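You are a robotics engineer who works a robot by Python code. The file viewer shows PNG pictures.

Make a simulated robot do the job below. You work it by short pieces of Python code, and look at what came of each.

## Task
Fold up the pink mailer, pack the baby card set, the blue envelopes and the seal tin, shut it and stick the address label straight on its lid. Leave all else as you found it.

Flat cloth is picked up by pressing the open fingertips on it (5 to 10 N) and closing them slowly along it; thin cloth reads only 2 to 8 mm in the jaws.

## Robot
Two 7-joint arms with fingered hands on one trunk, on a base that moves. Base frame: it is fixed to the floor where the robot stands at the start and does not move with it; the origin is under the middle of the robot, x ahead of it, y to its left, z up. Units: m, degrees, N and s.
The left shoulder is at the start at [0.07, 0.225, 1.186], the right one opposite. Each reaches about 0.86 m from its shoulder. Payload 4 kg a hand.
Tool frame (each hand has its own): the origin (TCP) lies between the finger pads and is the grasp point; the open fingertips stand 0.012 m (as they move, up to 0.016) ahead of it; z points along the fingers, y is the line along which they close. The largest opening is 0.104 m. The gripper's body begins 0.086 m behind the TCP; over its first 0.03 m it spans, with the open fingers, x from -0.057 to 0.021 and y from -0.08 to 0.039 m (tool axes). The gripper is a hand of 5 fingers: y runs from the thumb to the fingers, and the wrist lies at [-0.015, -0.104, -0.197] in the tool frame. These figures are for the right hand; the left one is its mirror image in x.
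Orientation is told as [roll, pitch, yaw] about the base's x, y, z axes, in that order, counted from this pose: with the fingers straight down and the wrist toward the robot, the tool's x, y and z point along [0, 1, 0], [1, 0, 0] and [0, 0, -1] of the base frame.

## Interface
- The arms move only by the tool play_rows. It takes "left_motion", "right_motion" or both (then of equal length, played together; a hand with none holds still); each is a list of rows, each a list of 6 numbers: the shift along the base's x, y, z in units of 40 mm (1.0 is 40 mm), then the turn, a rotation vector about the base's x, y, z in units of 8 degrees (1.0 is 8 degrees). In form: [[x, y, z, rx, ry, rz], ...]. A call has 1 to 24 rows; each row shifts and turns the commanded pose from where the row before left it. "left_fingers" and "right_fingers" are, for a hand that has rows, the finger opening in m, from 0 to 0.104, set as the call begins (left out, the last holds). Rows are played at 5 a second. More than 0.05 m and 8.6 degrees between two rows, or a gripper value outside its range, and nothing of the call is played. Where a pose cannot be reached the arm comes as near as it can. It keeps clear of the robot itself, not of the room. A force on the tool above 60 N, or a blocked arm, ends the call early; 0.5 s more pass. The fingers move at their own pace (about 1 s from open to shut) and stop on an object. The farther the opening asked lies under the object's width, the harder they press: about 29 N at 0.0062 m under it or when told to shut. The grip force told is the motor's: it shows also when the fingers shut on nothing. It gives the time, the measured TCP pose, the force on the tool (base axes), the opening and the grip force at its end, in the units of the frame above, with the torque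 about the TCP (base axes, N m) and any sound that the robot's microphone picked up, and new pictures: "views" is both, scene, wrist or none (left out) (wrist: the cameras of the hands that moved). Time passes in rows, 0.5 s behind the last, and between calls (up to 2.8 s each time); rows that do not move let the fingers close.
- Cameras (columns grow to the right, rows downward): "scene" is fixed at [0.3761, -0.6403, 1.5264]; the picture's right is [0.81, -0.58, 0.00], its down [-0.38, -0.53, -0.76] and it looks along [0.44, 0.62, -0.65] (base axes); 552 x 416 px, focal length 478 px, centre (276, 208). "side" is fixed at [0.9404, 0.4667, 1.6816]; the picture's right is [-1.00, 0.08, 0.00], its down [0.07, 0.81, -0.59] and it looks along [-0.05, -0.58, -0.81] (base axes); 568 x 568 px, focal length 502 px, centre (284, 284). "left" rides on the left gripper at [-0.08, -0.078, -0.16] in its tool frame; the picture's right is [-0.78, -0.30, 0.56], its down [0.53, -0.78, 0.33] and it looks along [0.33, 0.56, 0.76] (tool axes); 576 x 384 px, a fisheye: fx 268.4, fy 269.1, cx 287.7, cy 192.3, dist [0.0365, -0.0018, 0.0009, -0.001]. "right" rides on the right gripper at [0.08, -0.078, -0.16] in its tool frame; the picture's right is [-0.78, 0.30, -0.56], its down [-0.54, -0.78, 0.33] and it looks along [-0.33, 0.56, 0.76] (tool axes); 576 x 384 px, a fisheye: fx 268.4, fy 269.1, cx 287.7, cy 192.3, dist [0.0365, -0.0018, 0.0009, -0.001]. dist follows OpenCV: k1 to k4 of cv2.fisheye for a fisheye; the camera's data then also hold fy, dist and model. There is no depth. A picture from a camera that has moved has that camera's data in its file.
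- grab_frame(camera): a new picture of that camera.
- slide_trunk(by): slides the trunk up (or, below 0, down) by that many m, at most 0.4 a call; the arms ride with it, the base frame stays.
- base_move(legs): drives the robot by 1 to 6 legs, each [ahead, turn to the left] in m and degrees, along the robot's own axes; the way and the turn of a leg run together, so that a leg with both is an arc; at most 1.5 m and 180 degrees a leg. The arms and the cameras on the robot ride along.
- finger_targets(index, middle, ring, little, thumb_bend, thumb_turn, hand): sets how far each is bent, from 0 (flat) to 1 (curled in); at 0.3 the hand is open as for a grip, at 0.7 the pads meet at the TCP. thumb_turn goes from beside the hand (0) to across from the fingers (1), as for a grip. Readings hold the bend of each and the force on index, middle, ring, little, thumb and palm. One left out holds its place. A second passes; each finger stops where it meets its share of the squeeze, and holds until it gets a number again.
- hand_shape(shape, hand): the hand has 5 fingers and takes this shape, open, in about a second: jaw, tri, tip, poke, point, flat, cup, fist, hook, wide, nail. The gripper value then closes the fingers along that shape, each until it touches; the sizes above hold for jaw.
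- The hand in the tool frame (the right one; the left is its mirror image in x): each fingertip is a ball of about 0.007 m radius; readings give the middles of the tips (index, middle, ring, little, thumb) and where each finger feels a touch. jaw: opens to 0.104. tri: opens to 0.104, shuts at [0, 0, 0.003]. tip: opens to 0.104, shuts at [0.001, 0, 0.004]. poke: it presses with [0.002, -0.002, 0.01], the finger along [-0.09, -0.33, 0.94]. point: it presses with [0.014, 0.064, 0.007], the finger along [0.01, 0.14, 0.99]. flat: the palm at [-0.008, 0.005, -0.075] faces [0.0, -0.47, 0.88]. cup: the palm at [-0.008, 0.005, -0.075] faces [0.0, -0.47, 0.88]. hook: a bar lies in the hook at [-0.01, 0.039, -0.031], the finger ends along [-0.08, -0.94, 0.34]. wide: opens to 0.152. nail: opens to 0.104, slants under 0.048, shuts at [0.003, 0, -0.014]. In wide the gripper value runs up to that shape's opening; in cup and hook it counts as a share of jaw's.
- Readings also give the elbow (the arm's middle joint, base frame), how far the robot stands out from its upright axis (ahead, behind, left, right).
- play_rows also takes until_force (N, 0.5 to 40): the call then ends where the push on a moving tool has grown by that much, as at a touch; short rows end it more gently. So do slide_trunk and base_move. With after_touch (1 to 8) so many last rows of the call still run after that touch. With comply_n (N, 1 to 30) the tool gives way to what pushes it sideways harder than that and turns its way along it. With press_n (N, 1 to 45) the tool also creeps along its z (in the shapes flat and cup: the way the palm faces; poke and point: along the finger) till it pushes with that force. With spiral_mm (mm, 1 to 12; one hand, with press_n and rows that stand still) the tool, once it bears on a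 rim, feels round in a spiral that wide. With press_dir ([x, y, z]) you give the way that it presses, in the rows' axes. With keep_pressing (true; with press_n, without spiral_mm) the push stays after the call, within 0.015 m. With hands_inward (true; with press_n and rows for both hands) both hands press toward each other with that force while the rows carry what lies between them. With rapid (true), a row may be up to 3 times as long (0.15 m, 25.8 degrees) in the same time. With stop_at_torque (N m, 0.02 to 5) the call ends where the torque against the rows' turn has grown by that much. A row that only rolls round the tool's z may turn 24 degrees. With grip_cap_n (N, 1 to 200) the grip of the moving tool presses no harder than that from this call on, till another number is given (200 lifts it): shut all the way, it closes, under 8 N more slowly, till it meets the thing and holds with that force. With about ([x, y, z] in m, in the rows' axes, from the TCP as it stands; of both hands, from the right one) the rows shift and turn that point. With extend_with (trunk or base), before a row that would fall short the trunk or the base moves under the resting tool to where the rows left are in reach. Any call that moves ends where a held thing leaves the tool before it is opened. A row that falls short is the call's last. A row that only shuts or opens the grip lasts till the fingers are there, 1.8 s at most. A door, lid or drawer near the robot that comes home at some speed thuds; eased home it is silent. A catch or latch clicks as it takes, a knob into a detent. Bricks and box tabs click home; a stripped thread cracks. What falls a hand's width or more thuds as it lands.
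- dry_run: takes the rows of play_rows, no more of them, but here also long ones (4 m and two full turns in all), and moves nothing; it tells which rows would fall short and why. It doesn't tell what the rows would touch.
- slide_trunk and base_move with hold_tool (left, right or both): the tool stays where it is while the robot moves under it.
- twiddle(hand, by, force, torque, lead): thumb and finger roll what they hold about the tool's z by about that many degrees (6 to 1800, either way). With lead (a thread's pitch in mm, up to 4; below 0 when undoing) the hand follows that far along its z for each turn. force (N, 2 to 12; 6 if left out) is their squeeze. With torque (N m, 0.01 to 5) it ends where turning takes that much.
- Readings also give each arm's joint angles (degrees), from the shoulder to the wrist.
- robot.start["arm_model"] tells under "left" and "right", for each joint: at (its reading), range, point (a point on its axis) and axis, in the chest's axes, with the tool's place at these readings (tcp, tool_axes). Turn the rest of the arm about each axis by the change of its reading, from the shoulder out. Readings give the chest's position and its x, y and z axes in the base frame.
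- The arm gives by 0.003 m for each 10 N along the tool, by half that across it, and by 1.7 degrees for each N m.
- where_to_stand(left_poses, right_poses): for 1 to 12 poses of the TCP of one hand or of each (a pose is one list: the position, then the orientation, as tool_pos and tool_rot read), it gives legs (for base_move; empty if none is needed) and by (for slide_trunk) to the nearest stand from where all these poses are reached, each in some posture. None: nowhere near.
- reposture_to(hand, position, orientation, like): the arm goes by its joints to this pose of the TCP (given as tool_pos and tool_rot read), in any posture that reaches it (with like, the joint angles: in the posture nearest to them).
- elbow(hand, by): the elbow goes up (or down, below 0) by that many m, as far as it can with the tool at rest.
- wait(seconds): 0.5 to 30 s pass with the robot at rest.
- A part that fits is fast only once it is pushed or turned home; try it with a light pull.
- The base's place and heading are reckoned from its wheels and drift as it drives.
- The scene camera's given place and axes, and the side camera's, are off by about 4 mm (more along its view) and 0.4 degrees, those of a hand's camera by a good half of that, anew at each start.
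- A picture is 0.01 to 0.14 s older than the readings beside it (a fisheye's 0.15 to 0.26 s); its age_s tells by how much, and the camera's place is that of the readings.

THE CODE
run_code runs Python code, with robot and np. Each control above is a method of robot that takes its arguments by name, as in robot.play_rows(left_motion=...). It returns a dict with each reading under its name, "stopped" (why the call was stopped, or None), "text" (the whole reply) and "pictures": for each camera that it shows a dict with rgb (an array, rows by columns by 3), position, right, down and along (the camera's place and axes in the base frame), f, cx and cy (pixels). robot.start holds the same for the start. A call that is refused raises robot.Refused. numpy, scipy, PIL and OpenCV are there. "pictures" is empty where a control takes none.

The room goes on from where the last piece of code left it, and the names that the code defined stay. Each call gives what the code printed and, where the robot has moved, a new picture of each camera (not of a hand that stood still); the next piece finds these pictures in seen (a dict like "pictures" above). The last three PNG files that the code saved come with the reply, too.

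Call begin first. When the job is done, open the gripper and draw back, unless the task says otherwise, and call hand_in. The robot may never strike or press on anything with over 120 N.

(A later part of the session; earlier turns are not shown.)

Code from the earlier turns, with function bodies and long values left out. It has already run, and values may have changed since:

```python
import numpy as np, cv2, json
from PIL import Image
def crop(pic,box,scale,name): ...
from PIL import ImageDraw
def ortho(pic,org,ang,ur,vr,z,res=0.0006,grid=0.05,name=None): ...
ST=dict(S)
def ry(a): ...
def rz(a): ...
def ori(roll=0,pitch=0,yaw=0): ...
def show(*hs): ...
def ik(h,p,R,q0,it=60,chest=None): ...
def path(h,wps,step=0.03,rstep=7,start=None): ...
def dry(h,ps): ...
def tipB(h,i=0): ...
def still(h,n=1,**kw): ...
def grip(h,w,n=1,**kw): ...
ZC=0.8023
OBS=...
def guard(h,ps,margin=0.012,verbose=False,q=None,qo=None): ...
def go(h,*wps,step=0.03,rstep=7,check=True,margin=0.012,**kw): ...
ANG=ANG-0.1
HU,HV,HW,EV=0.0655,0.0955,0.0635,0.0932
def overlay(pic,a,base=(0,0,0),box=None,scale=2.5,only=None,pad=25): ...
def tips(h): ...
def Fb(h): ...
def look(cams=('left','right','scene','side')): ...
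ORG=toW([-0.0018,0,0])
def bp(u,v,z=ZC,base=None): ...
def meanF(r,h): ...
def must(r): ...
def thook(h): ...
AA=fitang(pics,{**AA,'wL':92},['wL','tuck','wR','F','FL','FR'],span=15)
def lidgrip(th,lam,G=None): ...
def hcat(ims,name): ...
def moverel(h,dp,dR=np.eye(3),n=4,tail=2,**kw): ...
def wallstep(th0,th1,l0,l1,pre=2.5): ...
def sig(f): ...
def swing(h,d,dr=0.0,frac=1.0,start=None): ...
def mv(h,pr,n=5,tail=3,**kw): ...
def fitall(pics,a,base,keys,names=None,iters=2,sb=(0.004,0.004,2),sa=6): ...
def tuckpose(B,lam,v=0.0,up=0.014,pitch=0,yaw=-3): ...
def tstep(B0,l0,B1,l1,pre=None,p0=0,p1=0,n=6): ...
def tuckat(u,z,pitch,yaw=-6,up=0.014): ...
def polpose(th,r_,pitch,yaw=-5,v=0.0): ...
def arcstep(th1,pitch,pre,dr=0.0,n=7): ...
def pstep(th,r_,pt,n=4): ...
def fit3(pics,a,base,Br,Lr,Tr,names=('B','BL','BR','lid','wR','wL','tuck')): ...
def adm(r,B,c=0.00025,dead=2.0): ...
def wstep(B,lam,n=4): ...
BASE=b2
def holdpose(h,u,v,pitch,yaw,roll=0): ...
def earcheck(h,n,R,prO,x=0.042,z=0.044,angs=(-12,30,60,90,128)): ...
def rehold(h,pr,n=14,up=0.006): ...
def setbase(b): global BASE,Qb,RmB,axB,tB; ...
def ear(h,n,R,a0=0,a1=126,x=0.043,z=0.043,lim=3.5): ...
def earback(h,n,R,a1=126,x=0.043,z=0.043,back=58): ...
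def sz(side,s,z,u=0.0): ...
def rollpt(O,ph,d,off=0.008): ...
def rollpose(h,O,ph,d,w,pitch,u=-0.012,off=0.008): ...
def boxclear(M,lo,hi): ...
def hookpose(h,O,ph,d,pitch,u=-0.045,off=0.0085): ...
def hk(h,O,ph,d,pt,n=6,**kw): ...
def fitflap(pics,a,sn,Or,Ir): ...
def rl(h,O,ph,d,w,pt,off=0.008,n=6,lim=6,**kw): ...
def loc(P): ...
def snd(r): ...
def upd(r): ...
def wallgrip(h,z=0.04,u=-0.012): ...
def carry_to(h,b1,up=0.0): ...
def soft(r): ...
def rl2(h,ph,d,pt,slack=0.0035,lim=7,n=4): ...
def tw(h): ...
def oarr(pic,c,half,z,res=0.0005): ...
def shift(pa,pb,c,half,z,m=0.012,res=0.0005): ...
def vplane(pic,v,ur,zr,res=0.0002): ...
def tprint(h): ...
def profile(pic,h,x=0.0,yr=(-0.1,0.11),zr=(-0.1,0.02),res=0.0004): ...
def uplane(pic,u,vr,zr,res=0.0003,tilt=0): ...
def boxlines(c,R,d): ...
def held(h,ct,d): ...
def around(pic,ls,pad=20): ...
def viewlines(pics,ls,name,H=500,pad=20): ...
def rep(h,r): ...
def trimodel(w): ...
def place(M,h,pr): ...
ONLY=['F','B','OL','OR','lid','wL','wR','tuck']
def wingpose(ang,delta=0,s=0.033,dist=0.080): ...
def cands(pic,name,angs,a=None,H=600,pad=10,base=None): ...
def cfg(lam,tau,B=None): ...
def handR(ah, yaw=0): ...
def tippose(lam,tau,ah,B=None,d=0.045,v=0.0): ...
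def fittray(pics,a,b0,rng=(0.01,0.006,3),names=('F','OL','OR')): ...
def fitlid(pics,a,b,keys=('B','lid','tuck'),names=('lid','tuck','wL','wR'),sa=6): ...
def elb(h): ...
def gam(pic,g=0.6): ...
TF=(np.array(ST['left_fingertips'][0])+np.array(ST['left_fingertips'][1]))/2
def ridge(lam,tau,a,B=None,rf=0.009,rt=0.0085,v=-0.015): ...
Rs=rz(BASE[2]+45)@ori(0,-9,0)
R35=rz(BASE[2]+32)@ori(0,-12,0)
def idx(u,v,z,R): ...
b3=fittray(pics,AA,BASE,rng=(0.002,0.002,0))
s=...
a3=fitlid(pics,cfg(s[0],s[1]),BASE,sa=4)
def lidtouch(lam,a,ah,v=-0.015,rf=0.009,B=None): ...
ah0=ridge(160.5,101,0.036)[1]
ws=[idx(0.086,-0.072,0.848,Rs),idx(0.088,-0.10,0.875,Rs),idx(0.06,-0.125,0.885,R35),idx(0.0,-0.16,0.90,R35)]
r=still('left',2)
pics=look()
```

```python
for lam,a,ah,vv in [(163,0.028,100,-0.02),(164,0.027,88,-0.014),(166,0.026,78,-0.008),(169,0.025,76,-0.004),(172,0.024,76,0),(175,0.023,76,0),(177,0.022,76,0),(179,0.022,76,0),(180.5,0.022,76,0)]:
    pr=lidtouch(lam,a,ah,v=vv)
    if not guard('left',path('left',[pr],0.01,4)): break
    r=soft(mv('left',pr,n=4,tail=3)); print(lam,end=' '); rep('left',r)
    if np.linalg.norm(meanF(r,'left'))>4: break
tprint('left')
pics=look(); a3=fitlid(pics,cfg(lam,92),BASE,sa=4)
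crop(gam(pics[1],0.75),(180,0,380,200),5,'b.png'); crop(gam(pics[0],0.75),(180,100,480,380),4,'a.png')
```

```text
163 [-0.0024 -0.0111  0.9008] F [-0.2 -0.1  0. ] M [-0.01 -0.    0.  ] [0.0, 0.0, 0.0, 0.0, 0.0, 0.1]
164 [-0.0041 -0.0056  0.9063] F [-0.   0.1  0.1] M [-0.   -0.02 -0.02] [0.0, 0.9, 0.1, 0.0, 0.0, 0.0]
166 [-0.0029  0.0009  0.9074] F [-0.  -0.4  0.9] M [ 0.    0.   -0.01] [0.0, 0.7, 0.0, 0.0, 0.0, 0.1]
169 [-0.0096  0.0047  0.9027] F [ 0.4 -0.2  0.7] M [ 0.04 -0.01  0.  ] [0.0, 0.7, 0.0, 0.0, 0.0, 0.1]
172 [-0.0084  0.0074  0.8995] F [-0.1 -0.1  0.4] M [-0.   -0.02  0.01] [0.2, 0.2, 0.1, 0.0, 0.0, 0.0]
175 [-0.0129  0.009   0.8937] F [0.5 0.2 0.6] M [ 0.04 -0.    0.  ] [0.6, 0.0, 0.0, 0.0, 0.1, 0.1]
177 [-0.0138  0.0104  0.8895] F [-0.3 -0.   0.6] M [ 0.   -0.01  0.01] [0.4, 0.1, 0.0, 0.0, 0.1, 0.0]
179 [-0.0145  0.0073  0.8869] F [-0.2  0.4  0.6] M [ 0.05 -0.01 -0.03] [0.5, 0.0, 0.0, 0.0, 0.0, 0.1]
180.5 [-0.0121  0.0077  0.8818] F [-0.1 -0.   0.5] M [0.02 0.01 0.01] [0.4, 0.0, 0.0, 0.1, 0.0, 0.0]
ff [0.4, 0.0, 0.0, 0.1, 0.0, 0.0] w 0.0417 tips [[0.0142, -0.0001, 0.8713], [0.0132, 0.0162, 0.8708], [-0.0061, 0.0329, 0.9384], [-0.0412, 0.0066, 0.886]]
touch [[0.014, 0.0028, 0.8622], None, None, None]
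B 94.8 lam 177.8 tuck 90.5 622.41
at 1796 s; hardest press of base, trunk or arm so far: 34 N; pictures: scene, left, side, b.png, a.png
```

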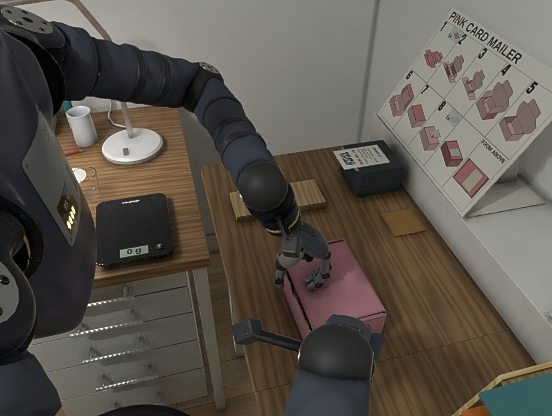

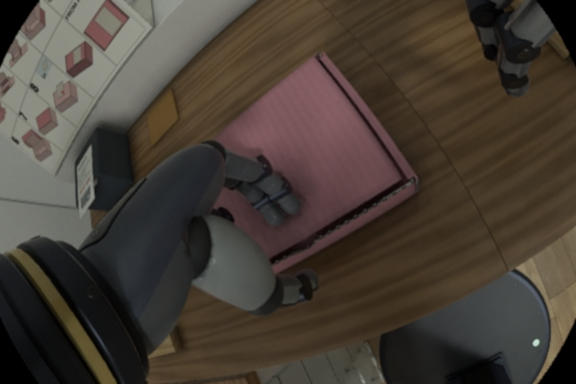

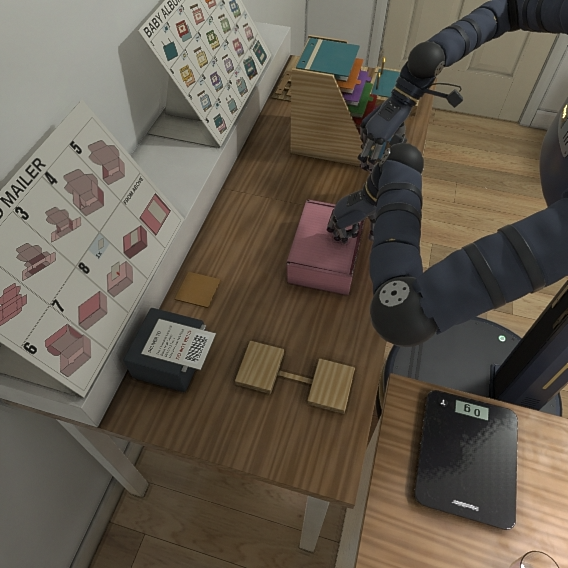

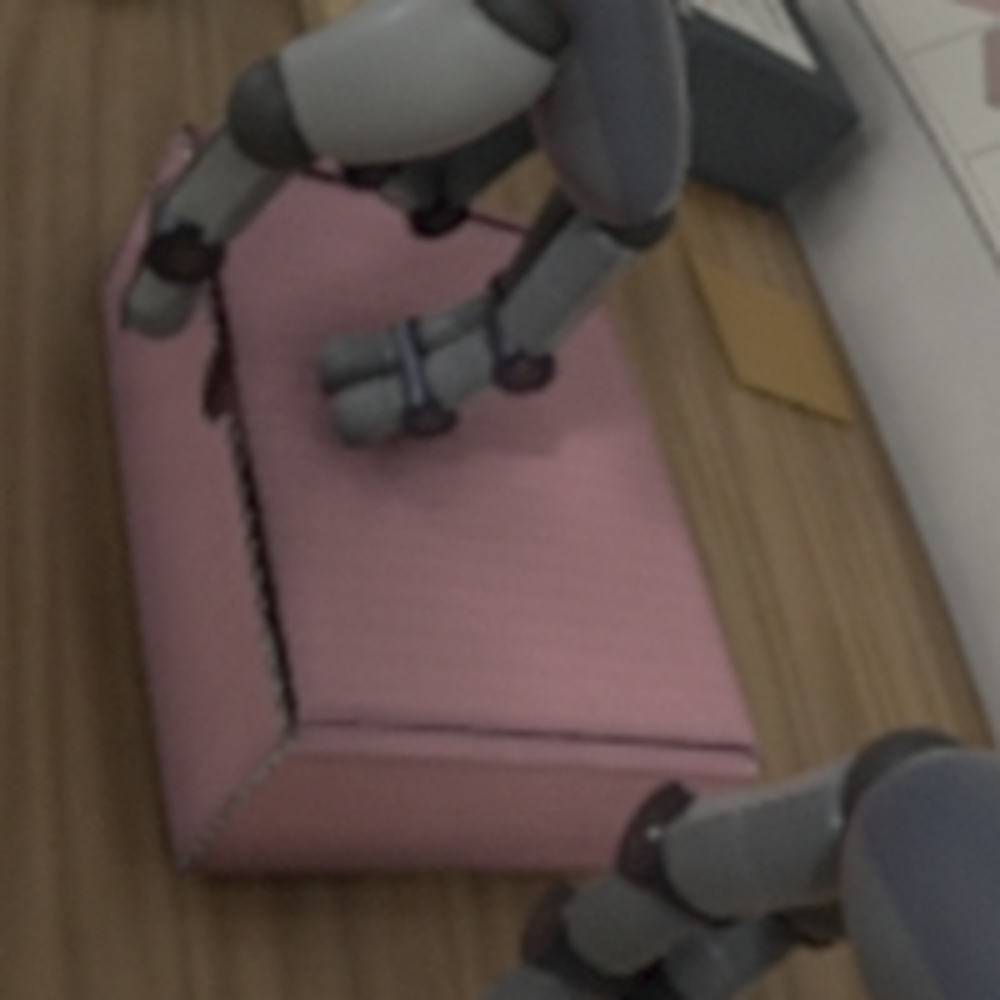

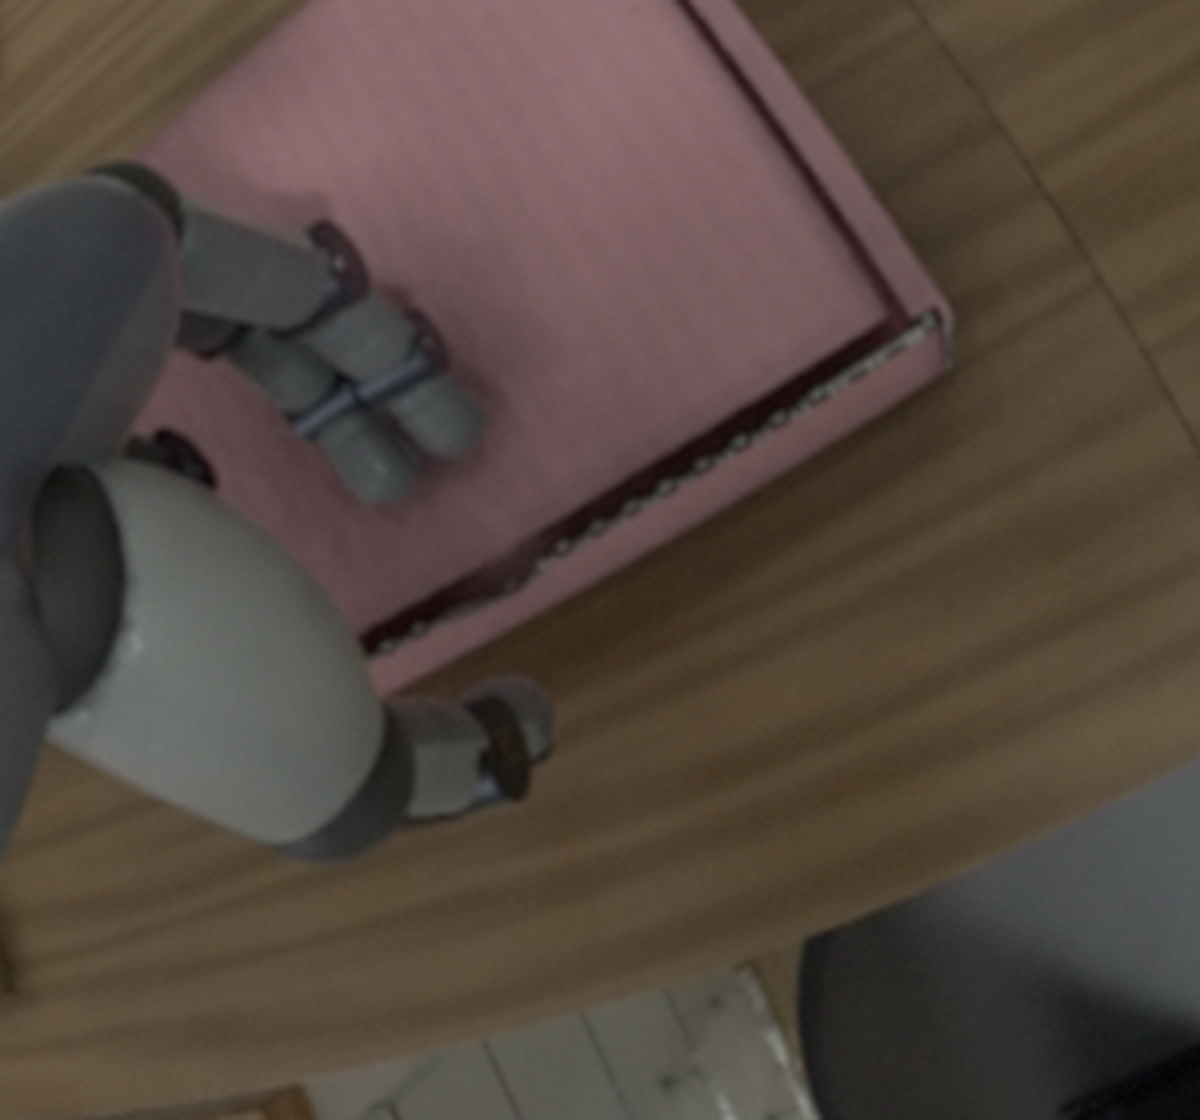

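```python
for k in range(6):
    r=moverel('left',[0,0,-0.0015],n=1,tail=4); rep('left',r); print(np.round((tipB('left',0)+tipB('left',1))/2,4))
    if meanF(r,'left')[2]>4: break
tprint('left'); upd(robot.wait(seconds=2))
pics0=look()
r=moverel('left',[0,0,0.02],n=8,tail=4); rep('left',r)
pics=look()
hcat([Image.fromarray(gam(p,0.75)['rgb']).crop((180,0,380,200)).resize((800,800),Image.LANCZOS) for p in (pics0[1],pics[1])],'b.png'); crop(gam(pics[0],0.75),(180,40,480,320),4,'a.png')
```

```text
[-0.0128  0.0085  0.8807] F [-0.1 -0.5  1.8] M [ 0.   -0.05  0.03] [2.1, 0.0, 0.0, 0.0, 0.0, 0.0]
[0.013  0.0088 0.87  ]
[-0.011   0.0069  0.8812] F [0.5 0.7 4.5] M [-0.02 -0.14  0.  ] [4.6, 0.0, 0.1, 0.0, 0.0, 0.0]
[0.0147 0.0072 0.8705]
ff [4.6, 0.0, 0.1, 0.0, 0.0, 0.0] w 0.0409 tips [[0.0151, -0.0011, 0.8706], [0.0143, 0.0155, 0.8704], [-0.0055, 0.0321, 0.9379], [-0.0402, 0.0058, 0.8852]]
touch [[0.0143, 0.0008, 0.8623], None, None, None]
[-0.0125  0.008   0.8981] F [ 0.2  0.4 -0.1] M [ 0.04 -0.01  0.02] [0.0, 0.0, 0.0, 0.1, 0.0, 0.0]
at 1803 s; hardest press of base, trunk or arm so far: 34 N; pictures: scene, left, side, b.png, a.png
```

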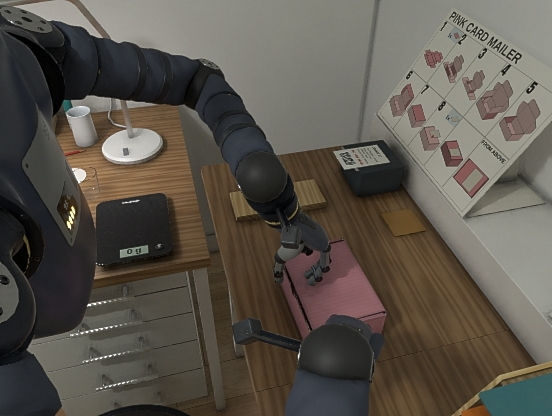

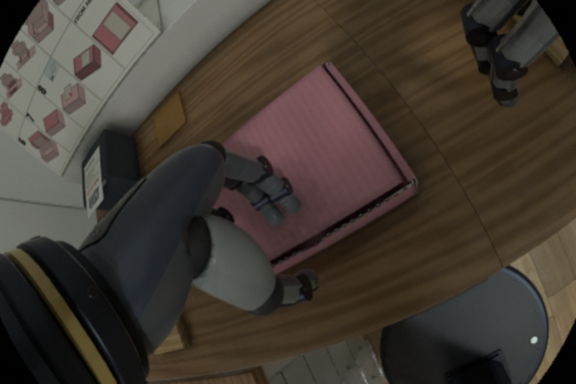

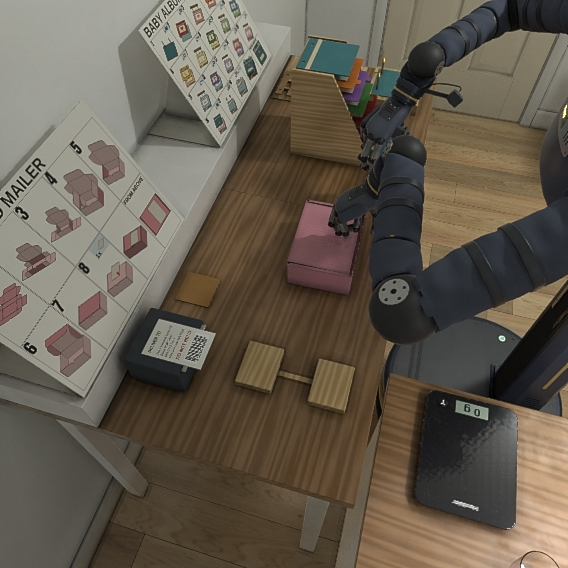

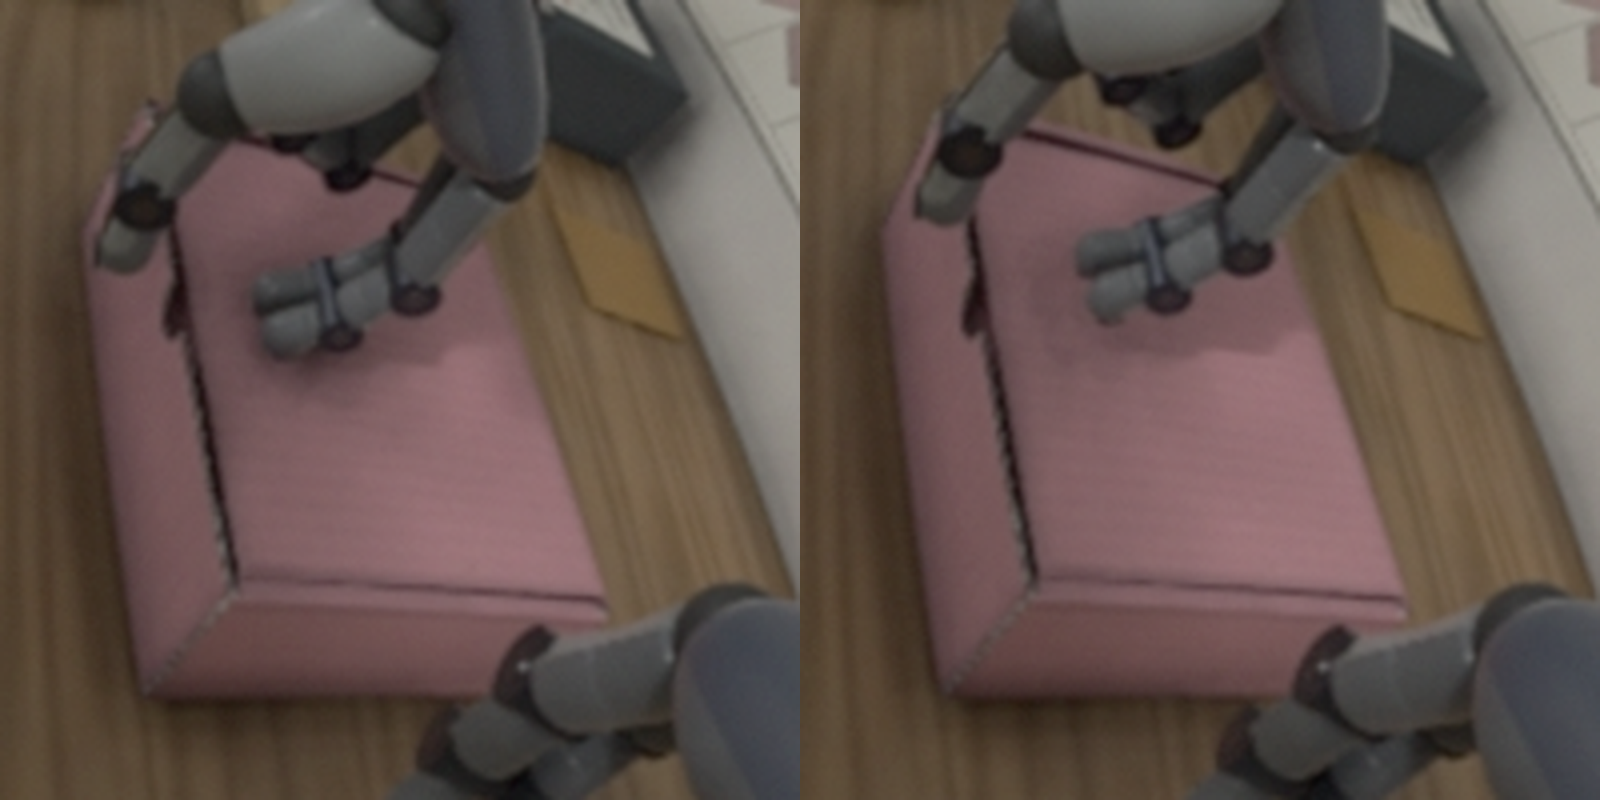

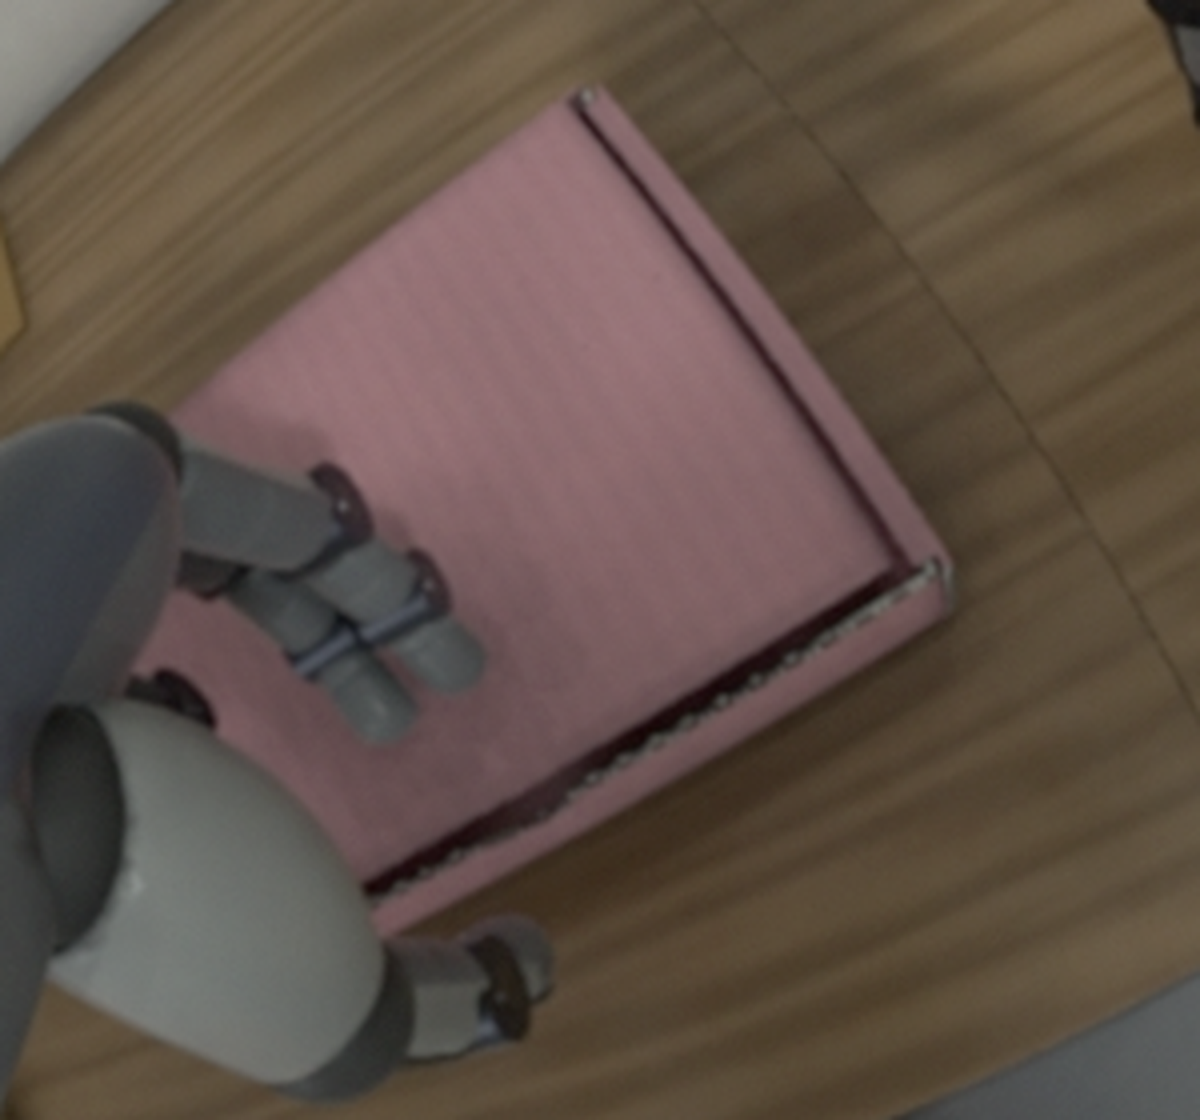

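```python
AA.update(B=89.0,lid=91.5,tuck=88.0)
r=must(go('left',([0.0,0.03,0.96],handR(85)),([0.14,0.2,0.98],ori(0,-15,0)),([0.20,0.33,0.97],ori(0,-20,0)),step=0.025))
pics=look(); raw=robot.grab_frame(camera='left')['pictures']['left']
hcat([ortho(gam(p,0.8),ORG,ANG,(0.17,0.36),(0.27,0.43),0.877,res=0.0004,grid=0.02) for p in (pics[0],raw,pics[2],pics[3])],'a.png')
Image.fromarray(gam(pics[0],0.8)['rgb']).resize((1440,960),Image.LANCZOS).save('b.png')
```

```text
at 1808 s; hardest press of base, trunk or arm so far: 34 N; pictures: scene, left, side, a.png, b.png
```

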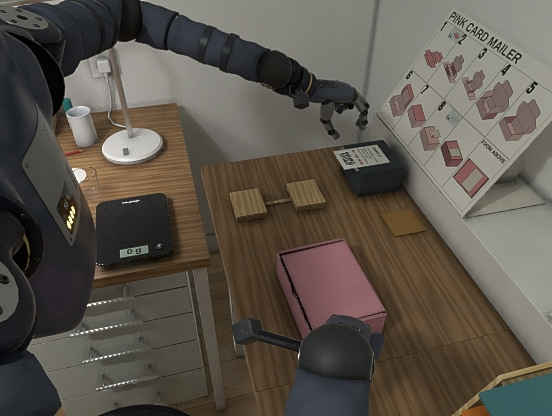

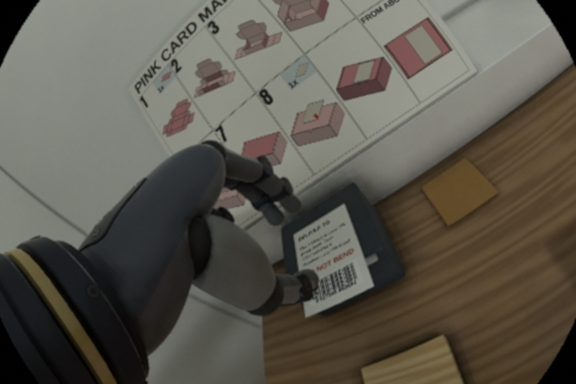

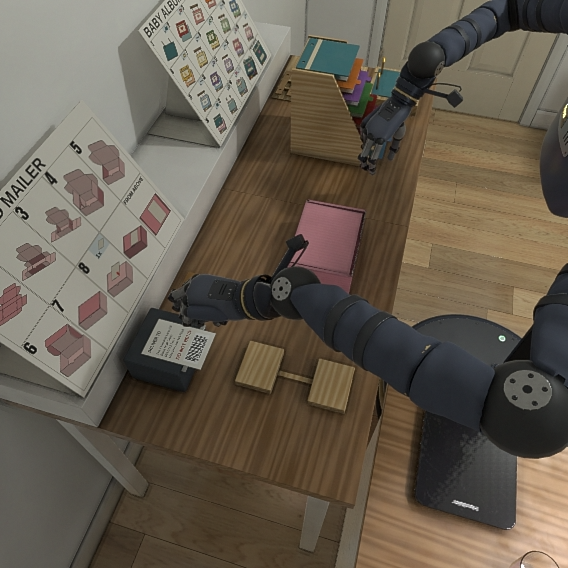

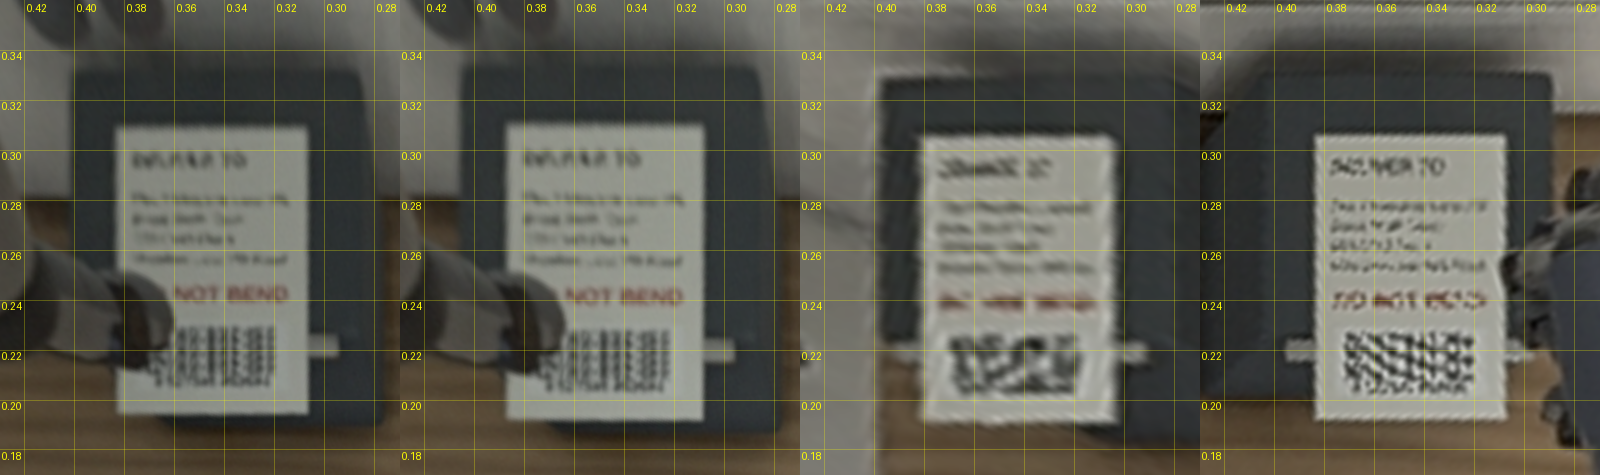

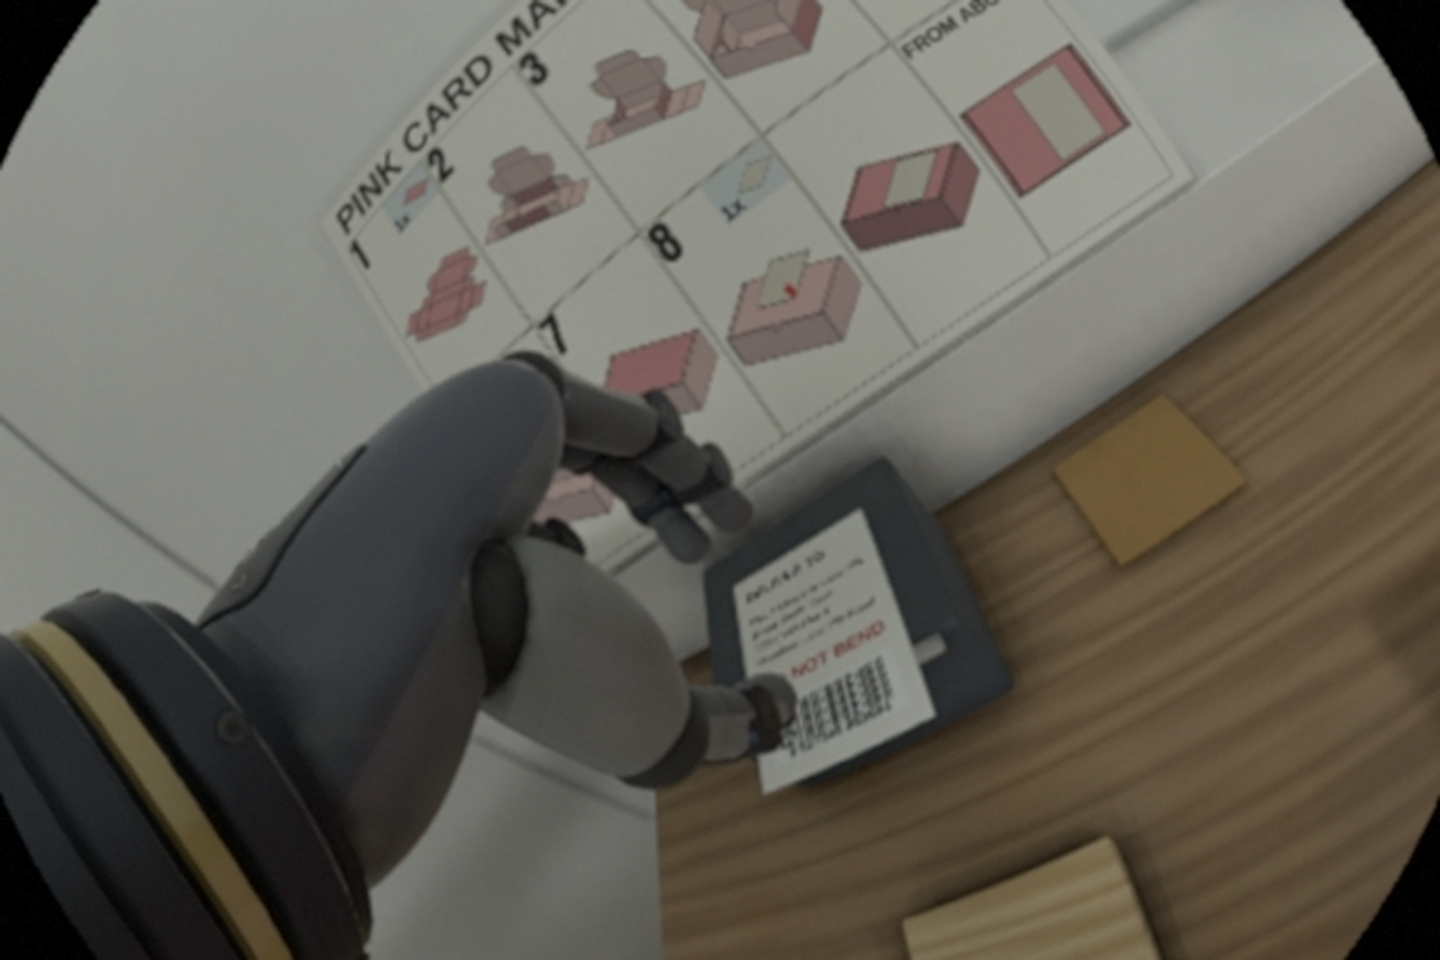

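```python
PL0=pics
r=must(go('left',([0.23,0.25,0.97],ori(0,-10,0)),([0.285,0.2,0.925],ori(0,-5,10)),step=0.02,margin=0.008))
pl=look(('left',))[0]; Image.fromarray(gam(pl,0.8)['rgb']).resize((1440,960),Image.LANCZOS).save('b.png')
```

```text
at 1811 s; hardest press of base, trunk or arm so far: 34 N; pictures: scene, left, side, b.png
```

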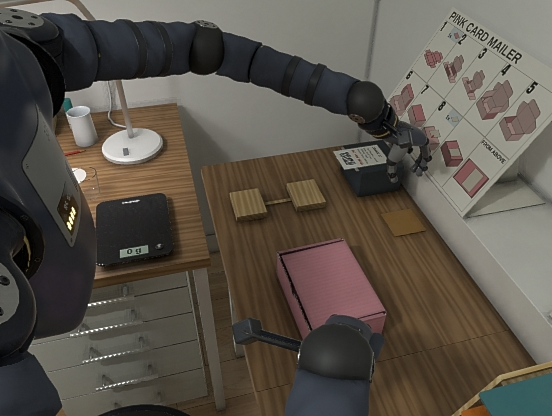

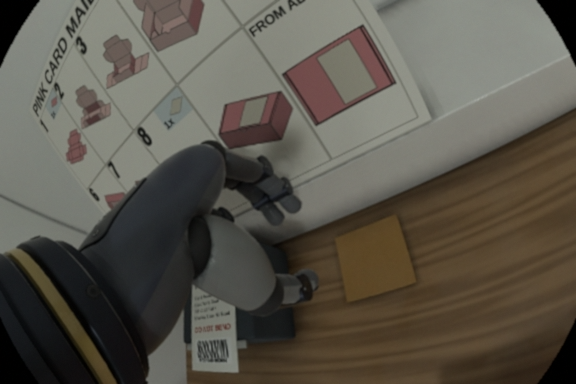

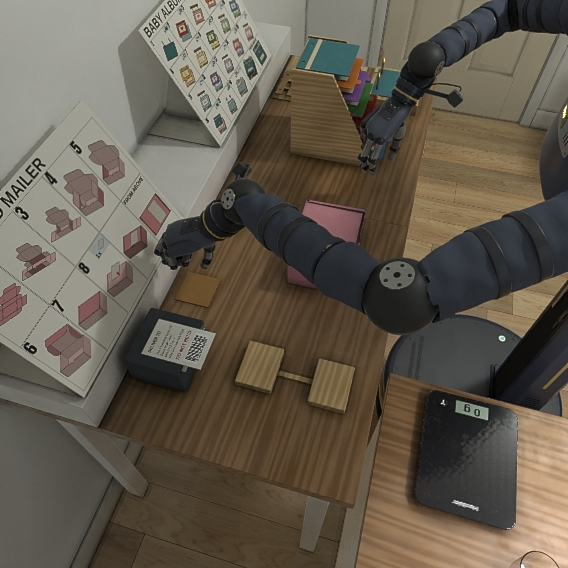

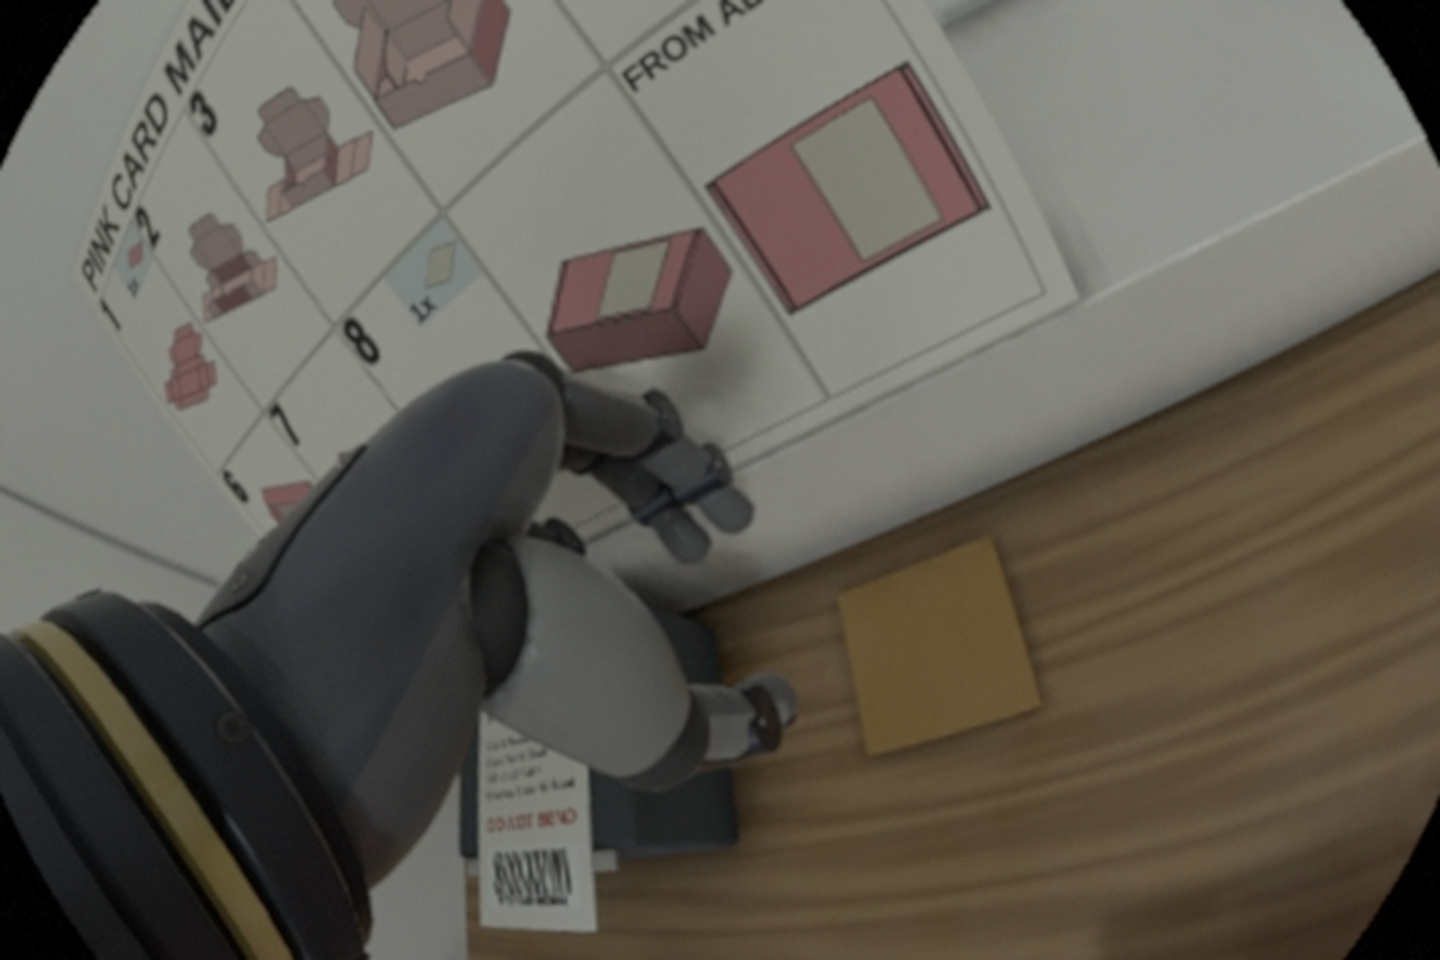

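```python
def undist(pic,uv):
    K=np.array([[pic['f'],0,pic['cx']],[0,pic['fy'],pic['cy']],[0,0,1]]); return cv2.fisheye.undistortPoints(np.array(uv,np.float64).reshape(-1,1,2),K,np.array(pic['dist'],np.float64)).reshape(-1,2)
def redist(pic,xy):
    K=np.array([[pic['f'],0,pic['cx']],[0,pic['fy'],pic['cy']],[0,0,1]]); return cv2.fisheye.distortPoints(np.array(xy,np.float64).reshape(-1,1,2),K,np.array(pic['dist'],np.float64)).reshape(-1,2)
cor=(np.array([[706,185],[907,63],[989,208],[792,313]])+0.5)/2.5-0.5
dst=np.array([[-96.5,-66.5],[96.5,-66.5],[96.5,66.5],[-96.5,66.5]],np.float32)
Hm=cv2.getPerspectiveTransform(dst,undist(pl,cor).astype(np.float32))
xs,ys=np.meshgrid(np.arange(-120,120,0.2),np.arange(-90,90,0.2)); pts=cv2.perspectiveTransform(np.stack([xs,ys],-1).reshape(-1,1,2),Hm).reshape(-1,2)
uv=redist(pl,pts).reshape(xs.shape+(2,)).astype(np.float32); im=Image.fromarray(cv2.remap(gam(pl,0.7)['rgb'],uv[...,0],uv[...,1],cv2.INTER_CUBIC)); d=ImageDraw.Draw(im,'RGBA')
for x in range(-100,101,20): d.line([((x+120)*5,0),((x+120)*5,900)],fill=(255,255,0,80)); d.text(((x+120)*5+2,2),str(x),fill=(255,255,0))
for y in range(-80,81,20): d.line([(0,(y+90)*5),(1200,(y+90)*5)],fill=(255,255,0,80)); d.text((2,(y+90)*5),str(y),fill=(255,255,0))
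im.save('a.png')
```

```text
at 1811 s; hardest press of base, trunk or arm so far: 34 N; pictures: a.png
```

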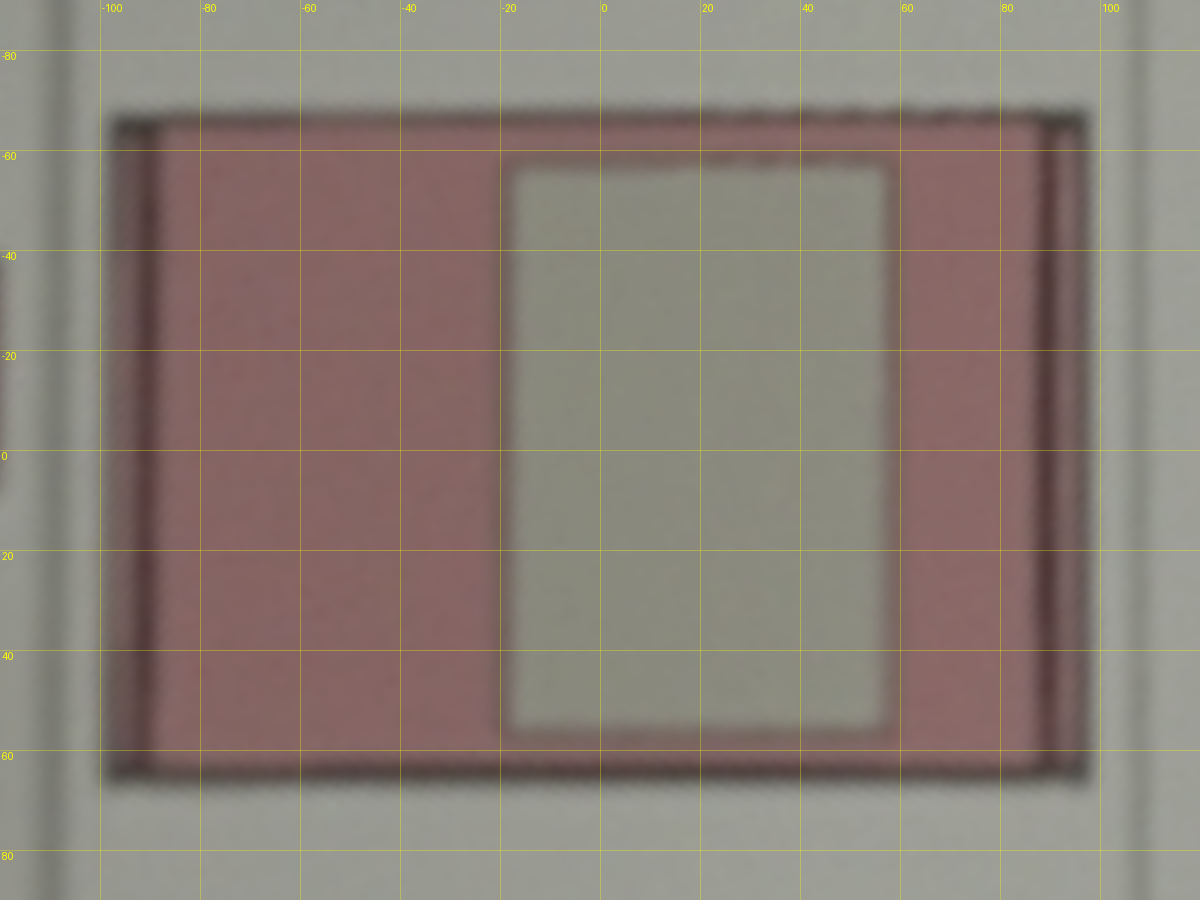

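```python
def labelR(phi,yaw=0):
    a=np.radians(phi); z=np.array([np.cos(a),0,-np.sin(a)]); y=np.array([-np.sin(a),0,-np.cos(a)])
    return rz(yaw)@np.stack([np.cross(y,z),y,z],1)
RL=labelR(9); PLb=np.array([0.2015,0.3465,0.877])-RL[:,2]*0.004
M=place(trimodel(0.016),'left',(PLb,RL)); print('lowest',(M[:,2]-M[:,3]).min(),'block',boxclear(M,(0.07,0.275,0.8),(0.142,0.365,0.8175)),'printer',boxclear(M,(0.217,0.29,0.8),(0.34,0.41,0.8765)))
wps=[([0.2,0.22,0.99],ori(0,0,0)),([0.14,0.22,1.0],ori(0,0,-50)),([0.11,0.22,1.0],rz(-90)@ori(-20,0,0)),([0.11,0.25,0.99],None),([0.13,0.3,0.95],labelR(35)),(PLb+[-0.05,0,0.02],RL)]
# mid pose: hand leaning toward the robot, rolled half way
Rmid=ry(-35)@ori(0,0,-125)
if Rmid[0,2]<0: Rmid=ry(35)@ori(0,0,-125)
R90=ry(-20)@ori(0,0,-85)
if R90[0,2]<0: R90=ry(20)@ori(0,0,-85)
wps[2]=(wps[2][0],R90); wps[3]=(wps[3][0],Rmid)
ps=path('left',wps,0.025,7); print(len(ps),guard('left',ps,verbose=True),dry('left',ps)[:300])
q=ST['left_joint angles']
for i,pr in enumerate(ps):
    q,e,k=ik('left',*pr,q)
    if i%4==0 or i==len(ps)-1: print(i,np.round(q).astype(int),round(e,4),np.round(k['pts'][3],2))
Pp=bp(-0.0475,-0.02,0.89); q2=q
for pr in path('left',[(PLb,RL),(PLb+[-0.05,0,0.05],RL),(Pp+[0,0.1,0.05],labelR(14)),(Pp,labelR(14,2))],0.03,7,start=ps[-1]): q2,e,k=ik('left',*pr,q2)
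print(np.round(q2),e,np.round(k['pts'][3],2))
```

```text
lowest 0.8321233456775506 block 19 printer 10
clearance 0.033 ('palm', 'items', 39) of 40 err 0.0001 q [  54   70  -88  102   21  -34 -109] elb [-0.26  0.48  1.18]
40 True every row is in reach
left fingertips at the last pose, as now bent (base frame): [[0.996, 0.04, 0.869], [0.99, 0.024, 0.87], [0.934, 0.029, 0.914], [0.925, 0.021, 0.917], [1.0, 0.029, 0.926]]
0 [ 72  35 -86  70  42 -53  61] 0.0 [-0.1   0.35  1.18]
4 [ 76  49 -85  90  51 -58  52] 0.0 [-0.14  0.41  1.21]
8 [ 77  57 -85  95  68 -51  25] 0.0 [-0.17  0.44  1.22]
12 [ 76  60 -83  93  92 -50 -15] 0.0 [-0.19  0.45  1.22]
16 [ 73  64 -80  97 102 -50 -47] 0.0 [-0.21  0.46  1.22]
20 [ 70  67 -77  99 108 -52 -77] 0.0 [-0.22  0.47  1.22]
24 [ 71  66 -77  98 106 -60 -99] 0.0 [-0.22  0.47  1.22]
28 [  72   65  -79   99   96  -65 -116] 0.0 [-0.21  0.47  1.22]
32 [  73   65  -84  102   80  -66 -127] 0.0 [-0.21  0.47  1.22]
36 [  69   68  -89  106   58  -57 -132] 0.0 [-0.23  0.47  1.21]
39 [  54   70  -88  102   21  -34 -109] 0.0 [-0.26  0.48  1.18]
[ 45.  21. -93. 118.   5. -97. -85.] 4.779650558050343e-06 [-0.14  0.28  1.04]
at 1811 s; hardest press of base, trunk or arm so far: 34 N; pictures: scene, side
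```

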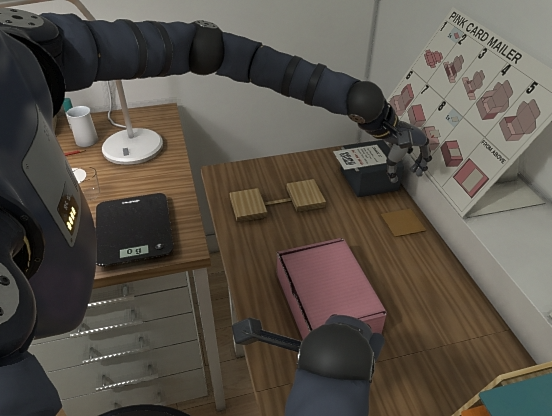

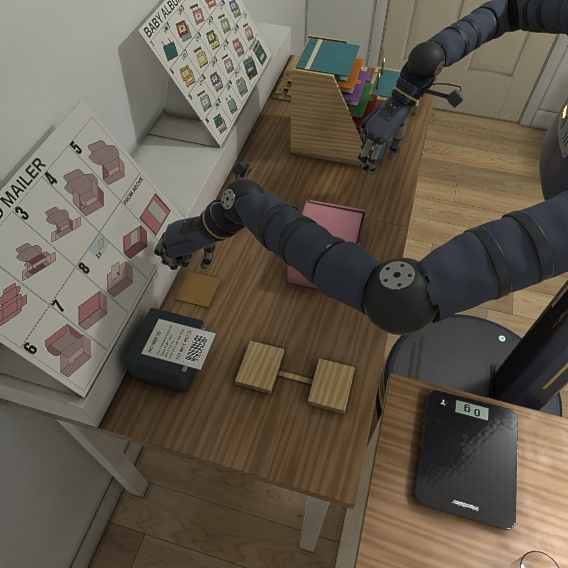

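```python
OBS['items']=((-0.065,0.275,0.8),(0.142,0.365,0.818))
for w in wps:
    r=must(go('left',w,step=0.025,margin=0.015)); print(elb('left'),np.round(ST['left_joint angles']))
grip('left',0.018,5,grip_cap_n=8); tips('left')
r=must(go('left',(PLb+[-0.03,0,0.002],RL),step=0.008)); still('left',2)
pics=look(); raw=robot.grab_frame(camera='left')['pictures']['left']
hcat([ortho(gam(p,0.8),ORG,ANG,(0.14,0.33),(0.27,0.43),0.877,res=0.0004,grid=0.02) for p in (pics[0],raw,pics[2],pics[3])],'a.png')
Image.fromarray(gam(pics[0],0.8)['rgb']).resize((1440,960),Image.LANCZOS).save('b.png'); show('left')
```

```text
[-0.153  0.426  1.213] [ 76.  52. -84.  94.  54. -59.  50.]
[-0.187  0.454  1.224] [ 75.  60. -81.  92.  97. -52. -24.]
[-0.225  0.472  1.215] [ 69.  67. -76.  99. 107. -50. -71.]
[-0.218  0.469  1.216] [  70.   65.  -77.   97.  104.  -63. -110.]
[-0.217  0.467  1.21 ] [  71.   65.  -85.  105.   66.  -66. -136.]
[-0.262  0.481  1.18 ] [  51.   70.  -85.  102.   22.  -34. -110.]
left [0.63, 0.63, 0.95, 0.96, 0.64, 1.0] [[-8, 16, 4], [9, 16, 3], [25, -7, -55], [37, -8, -62], [0, -17, 3]]
left p [0.1675 0.3477 0.8803] rpy [   1.5   81.1 -178.2] F [ 1.  -0.   0.6] w 0.0177 ff [0.0, 0.1, 0.0, 0.0, 0.0, 0.1] q [  52   66  -85   96   22  -32 -111]
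at 1826 s; hardest press of base, trunk or arm so far: 34 N; pictures: scene, left, side, a.png, b.png
```

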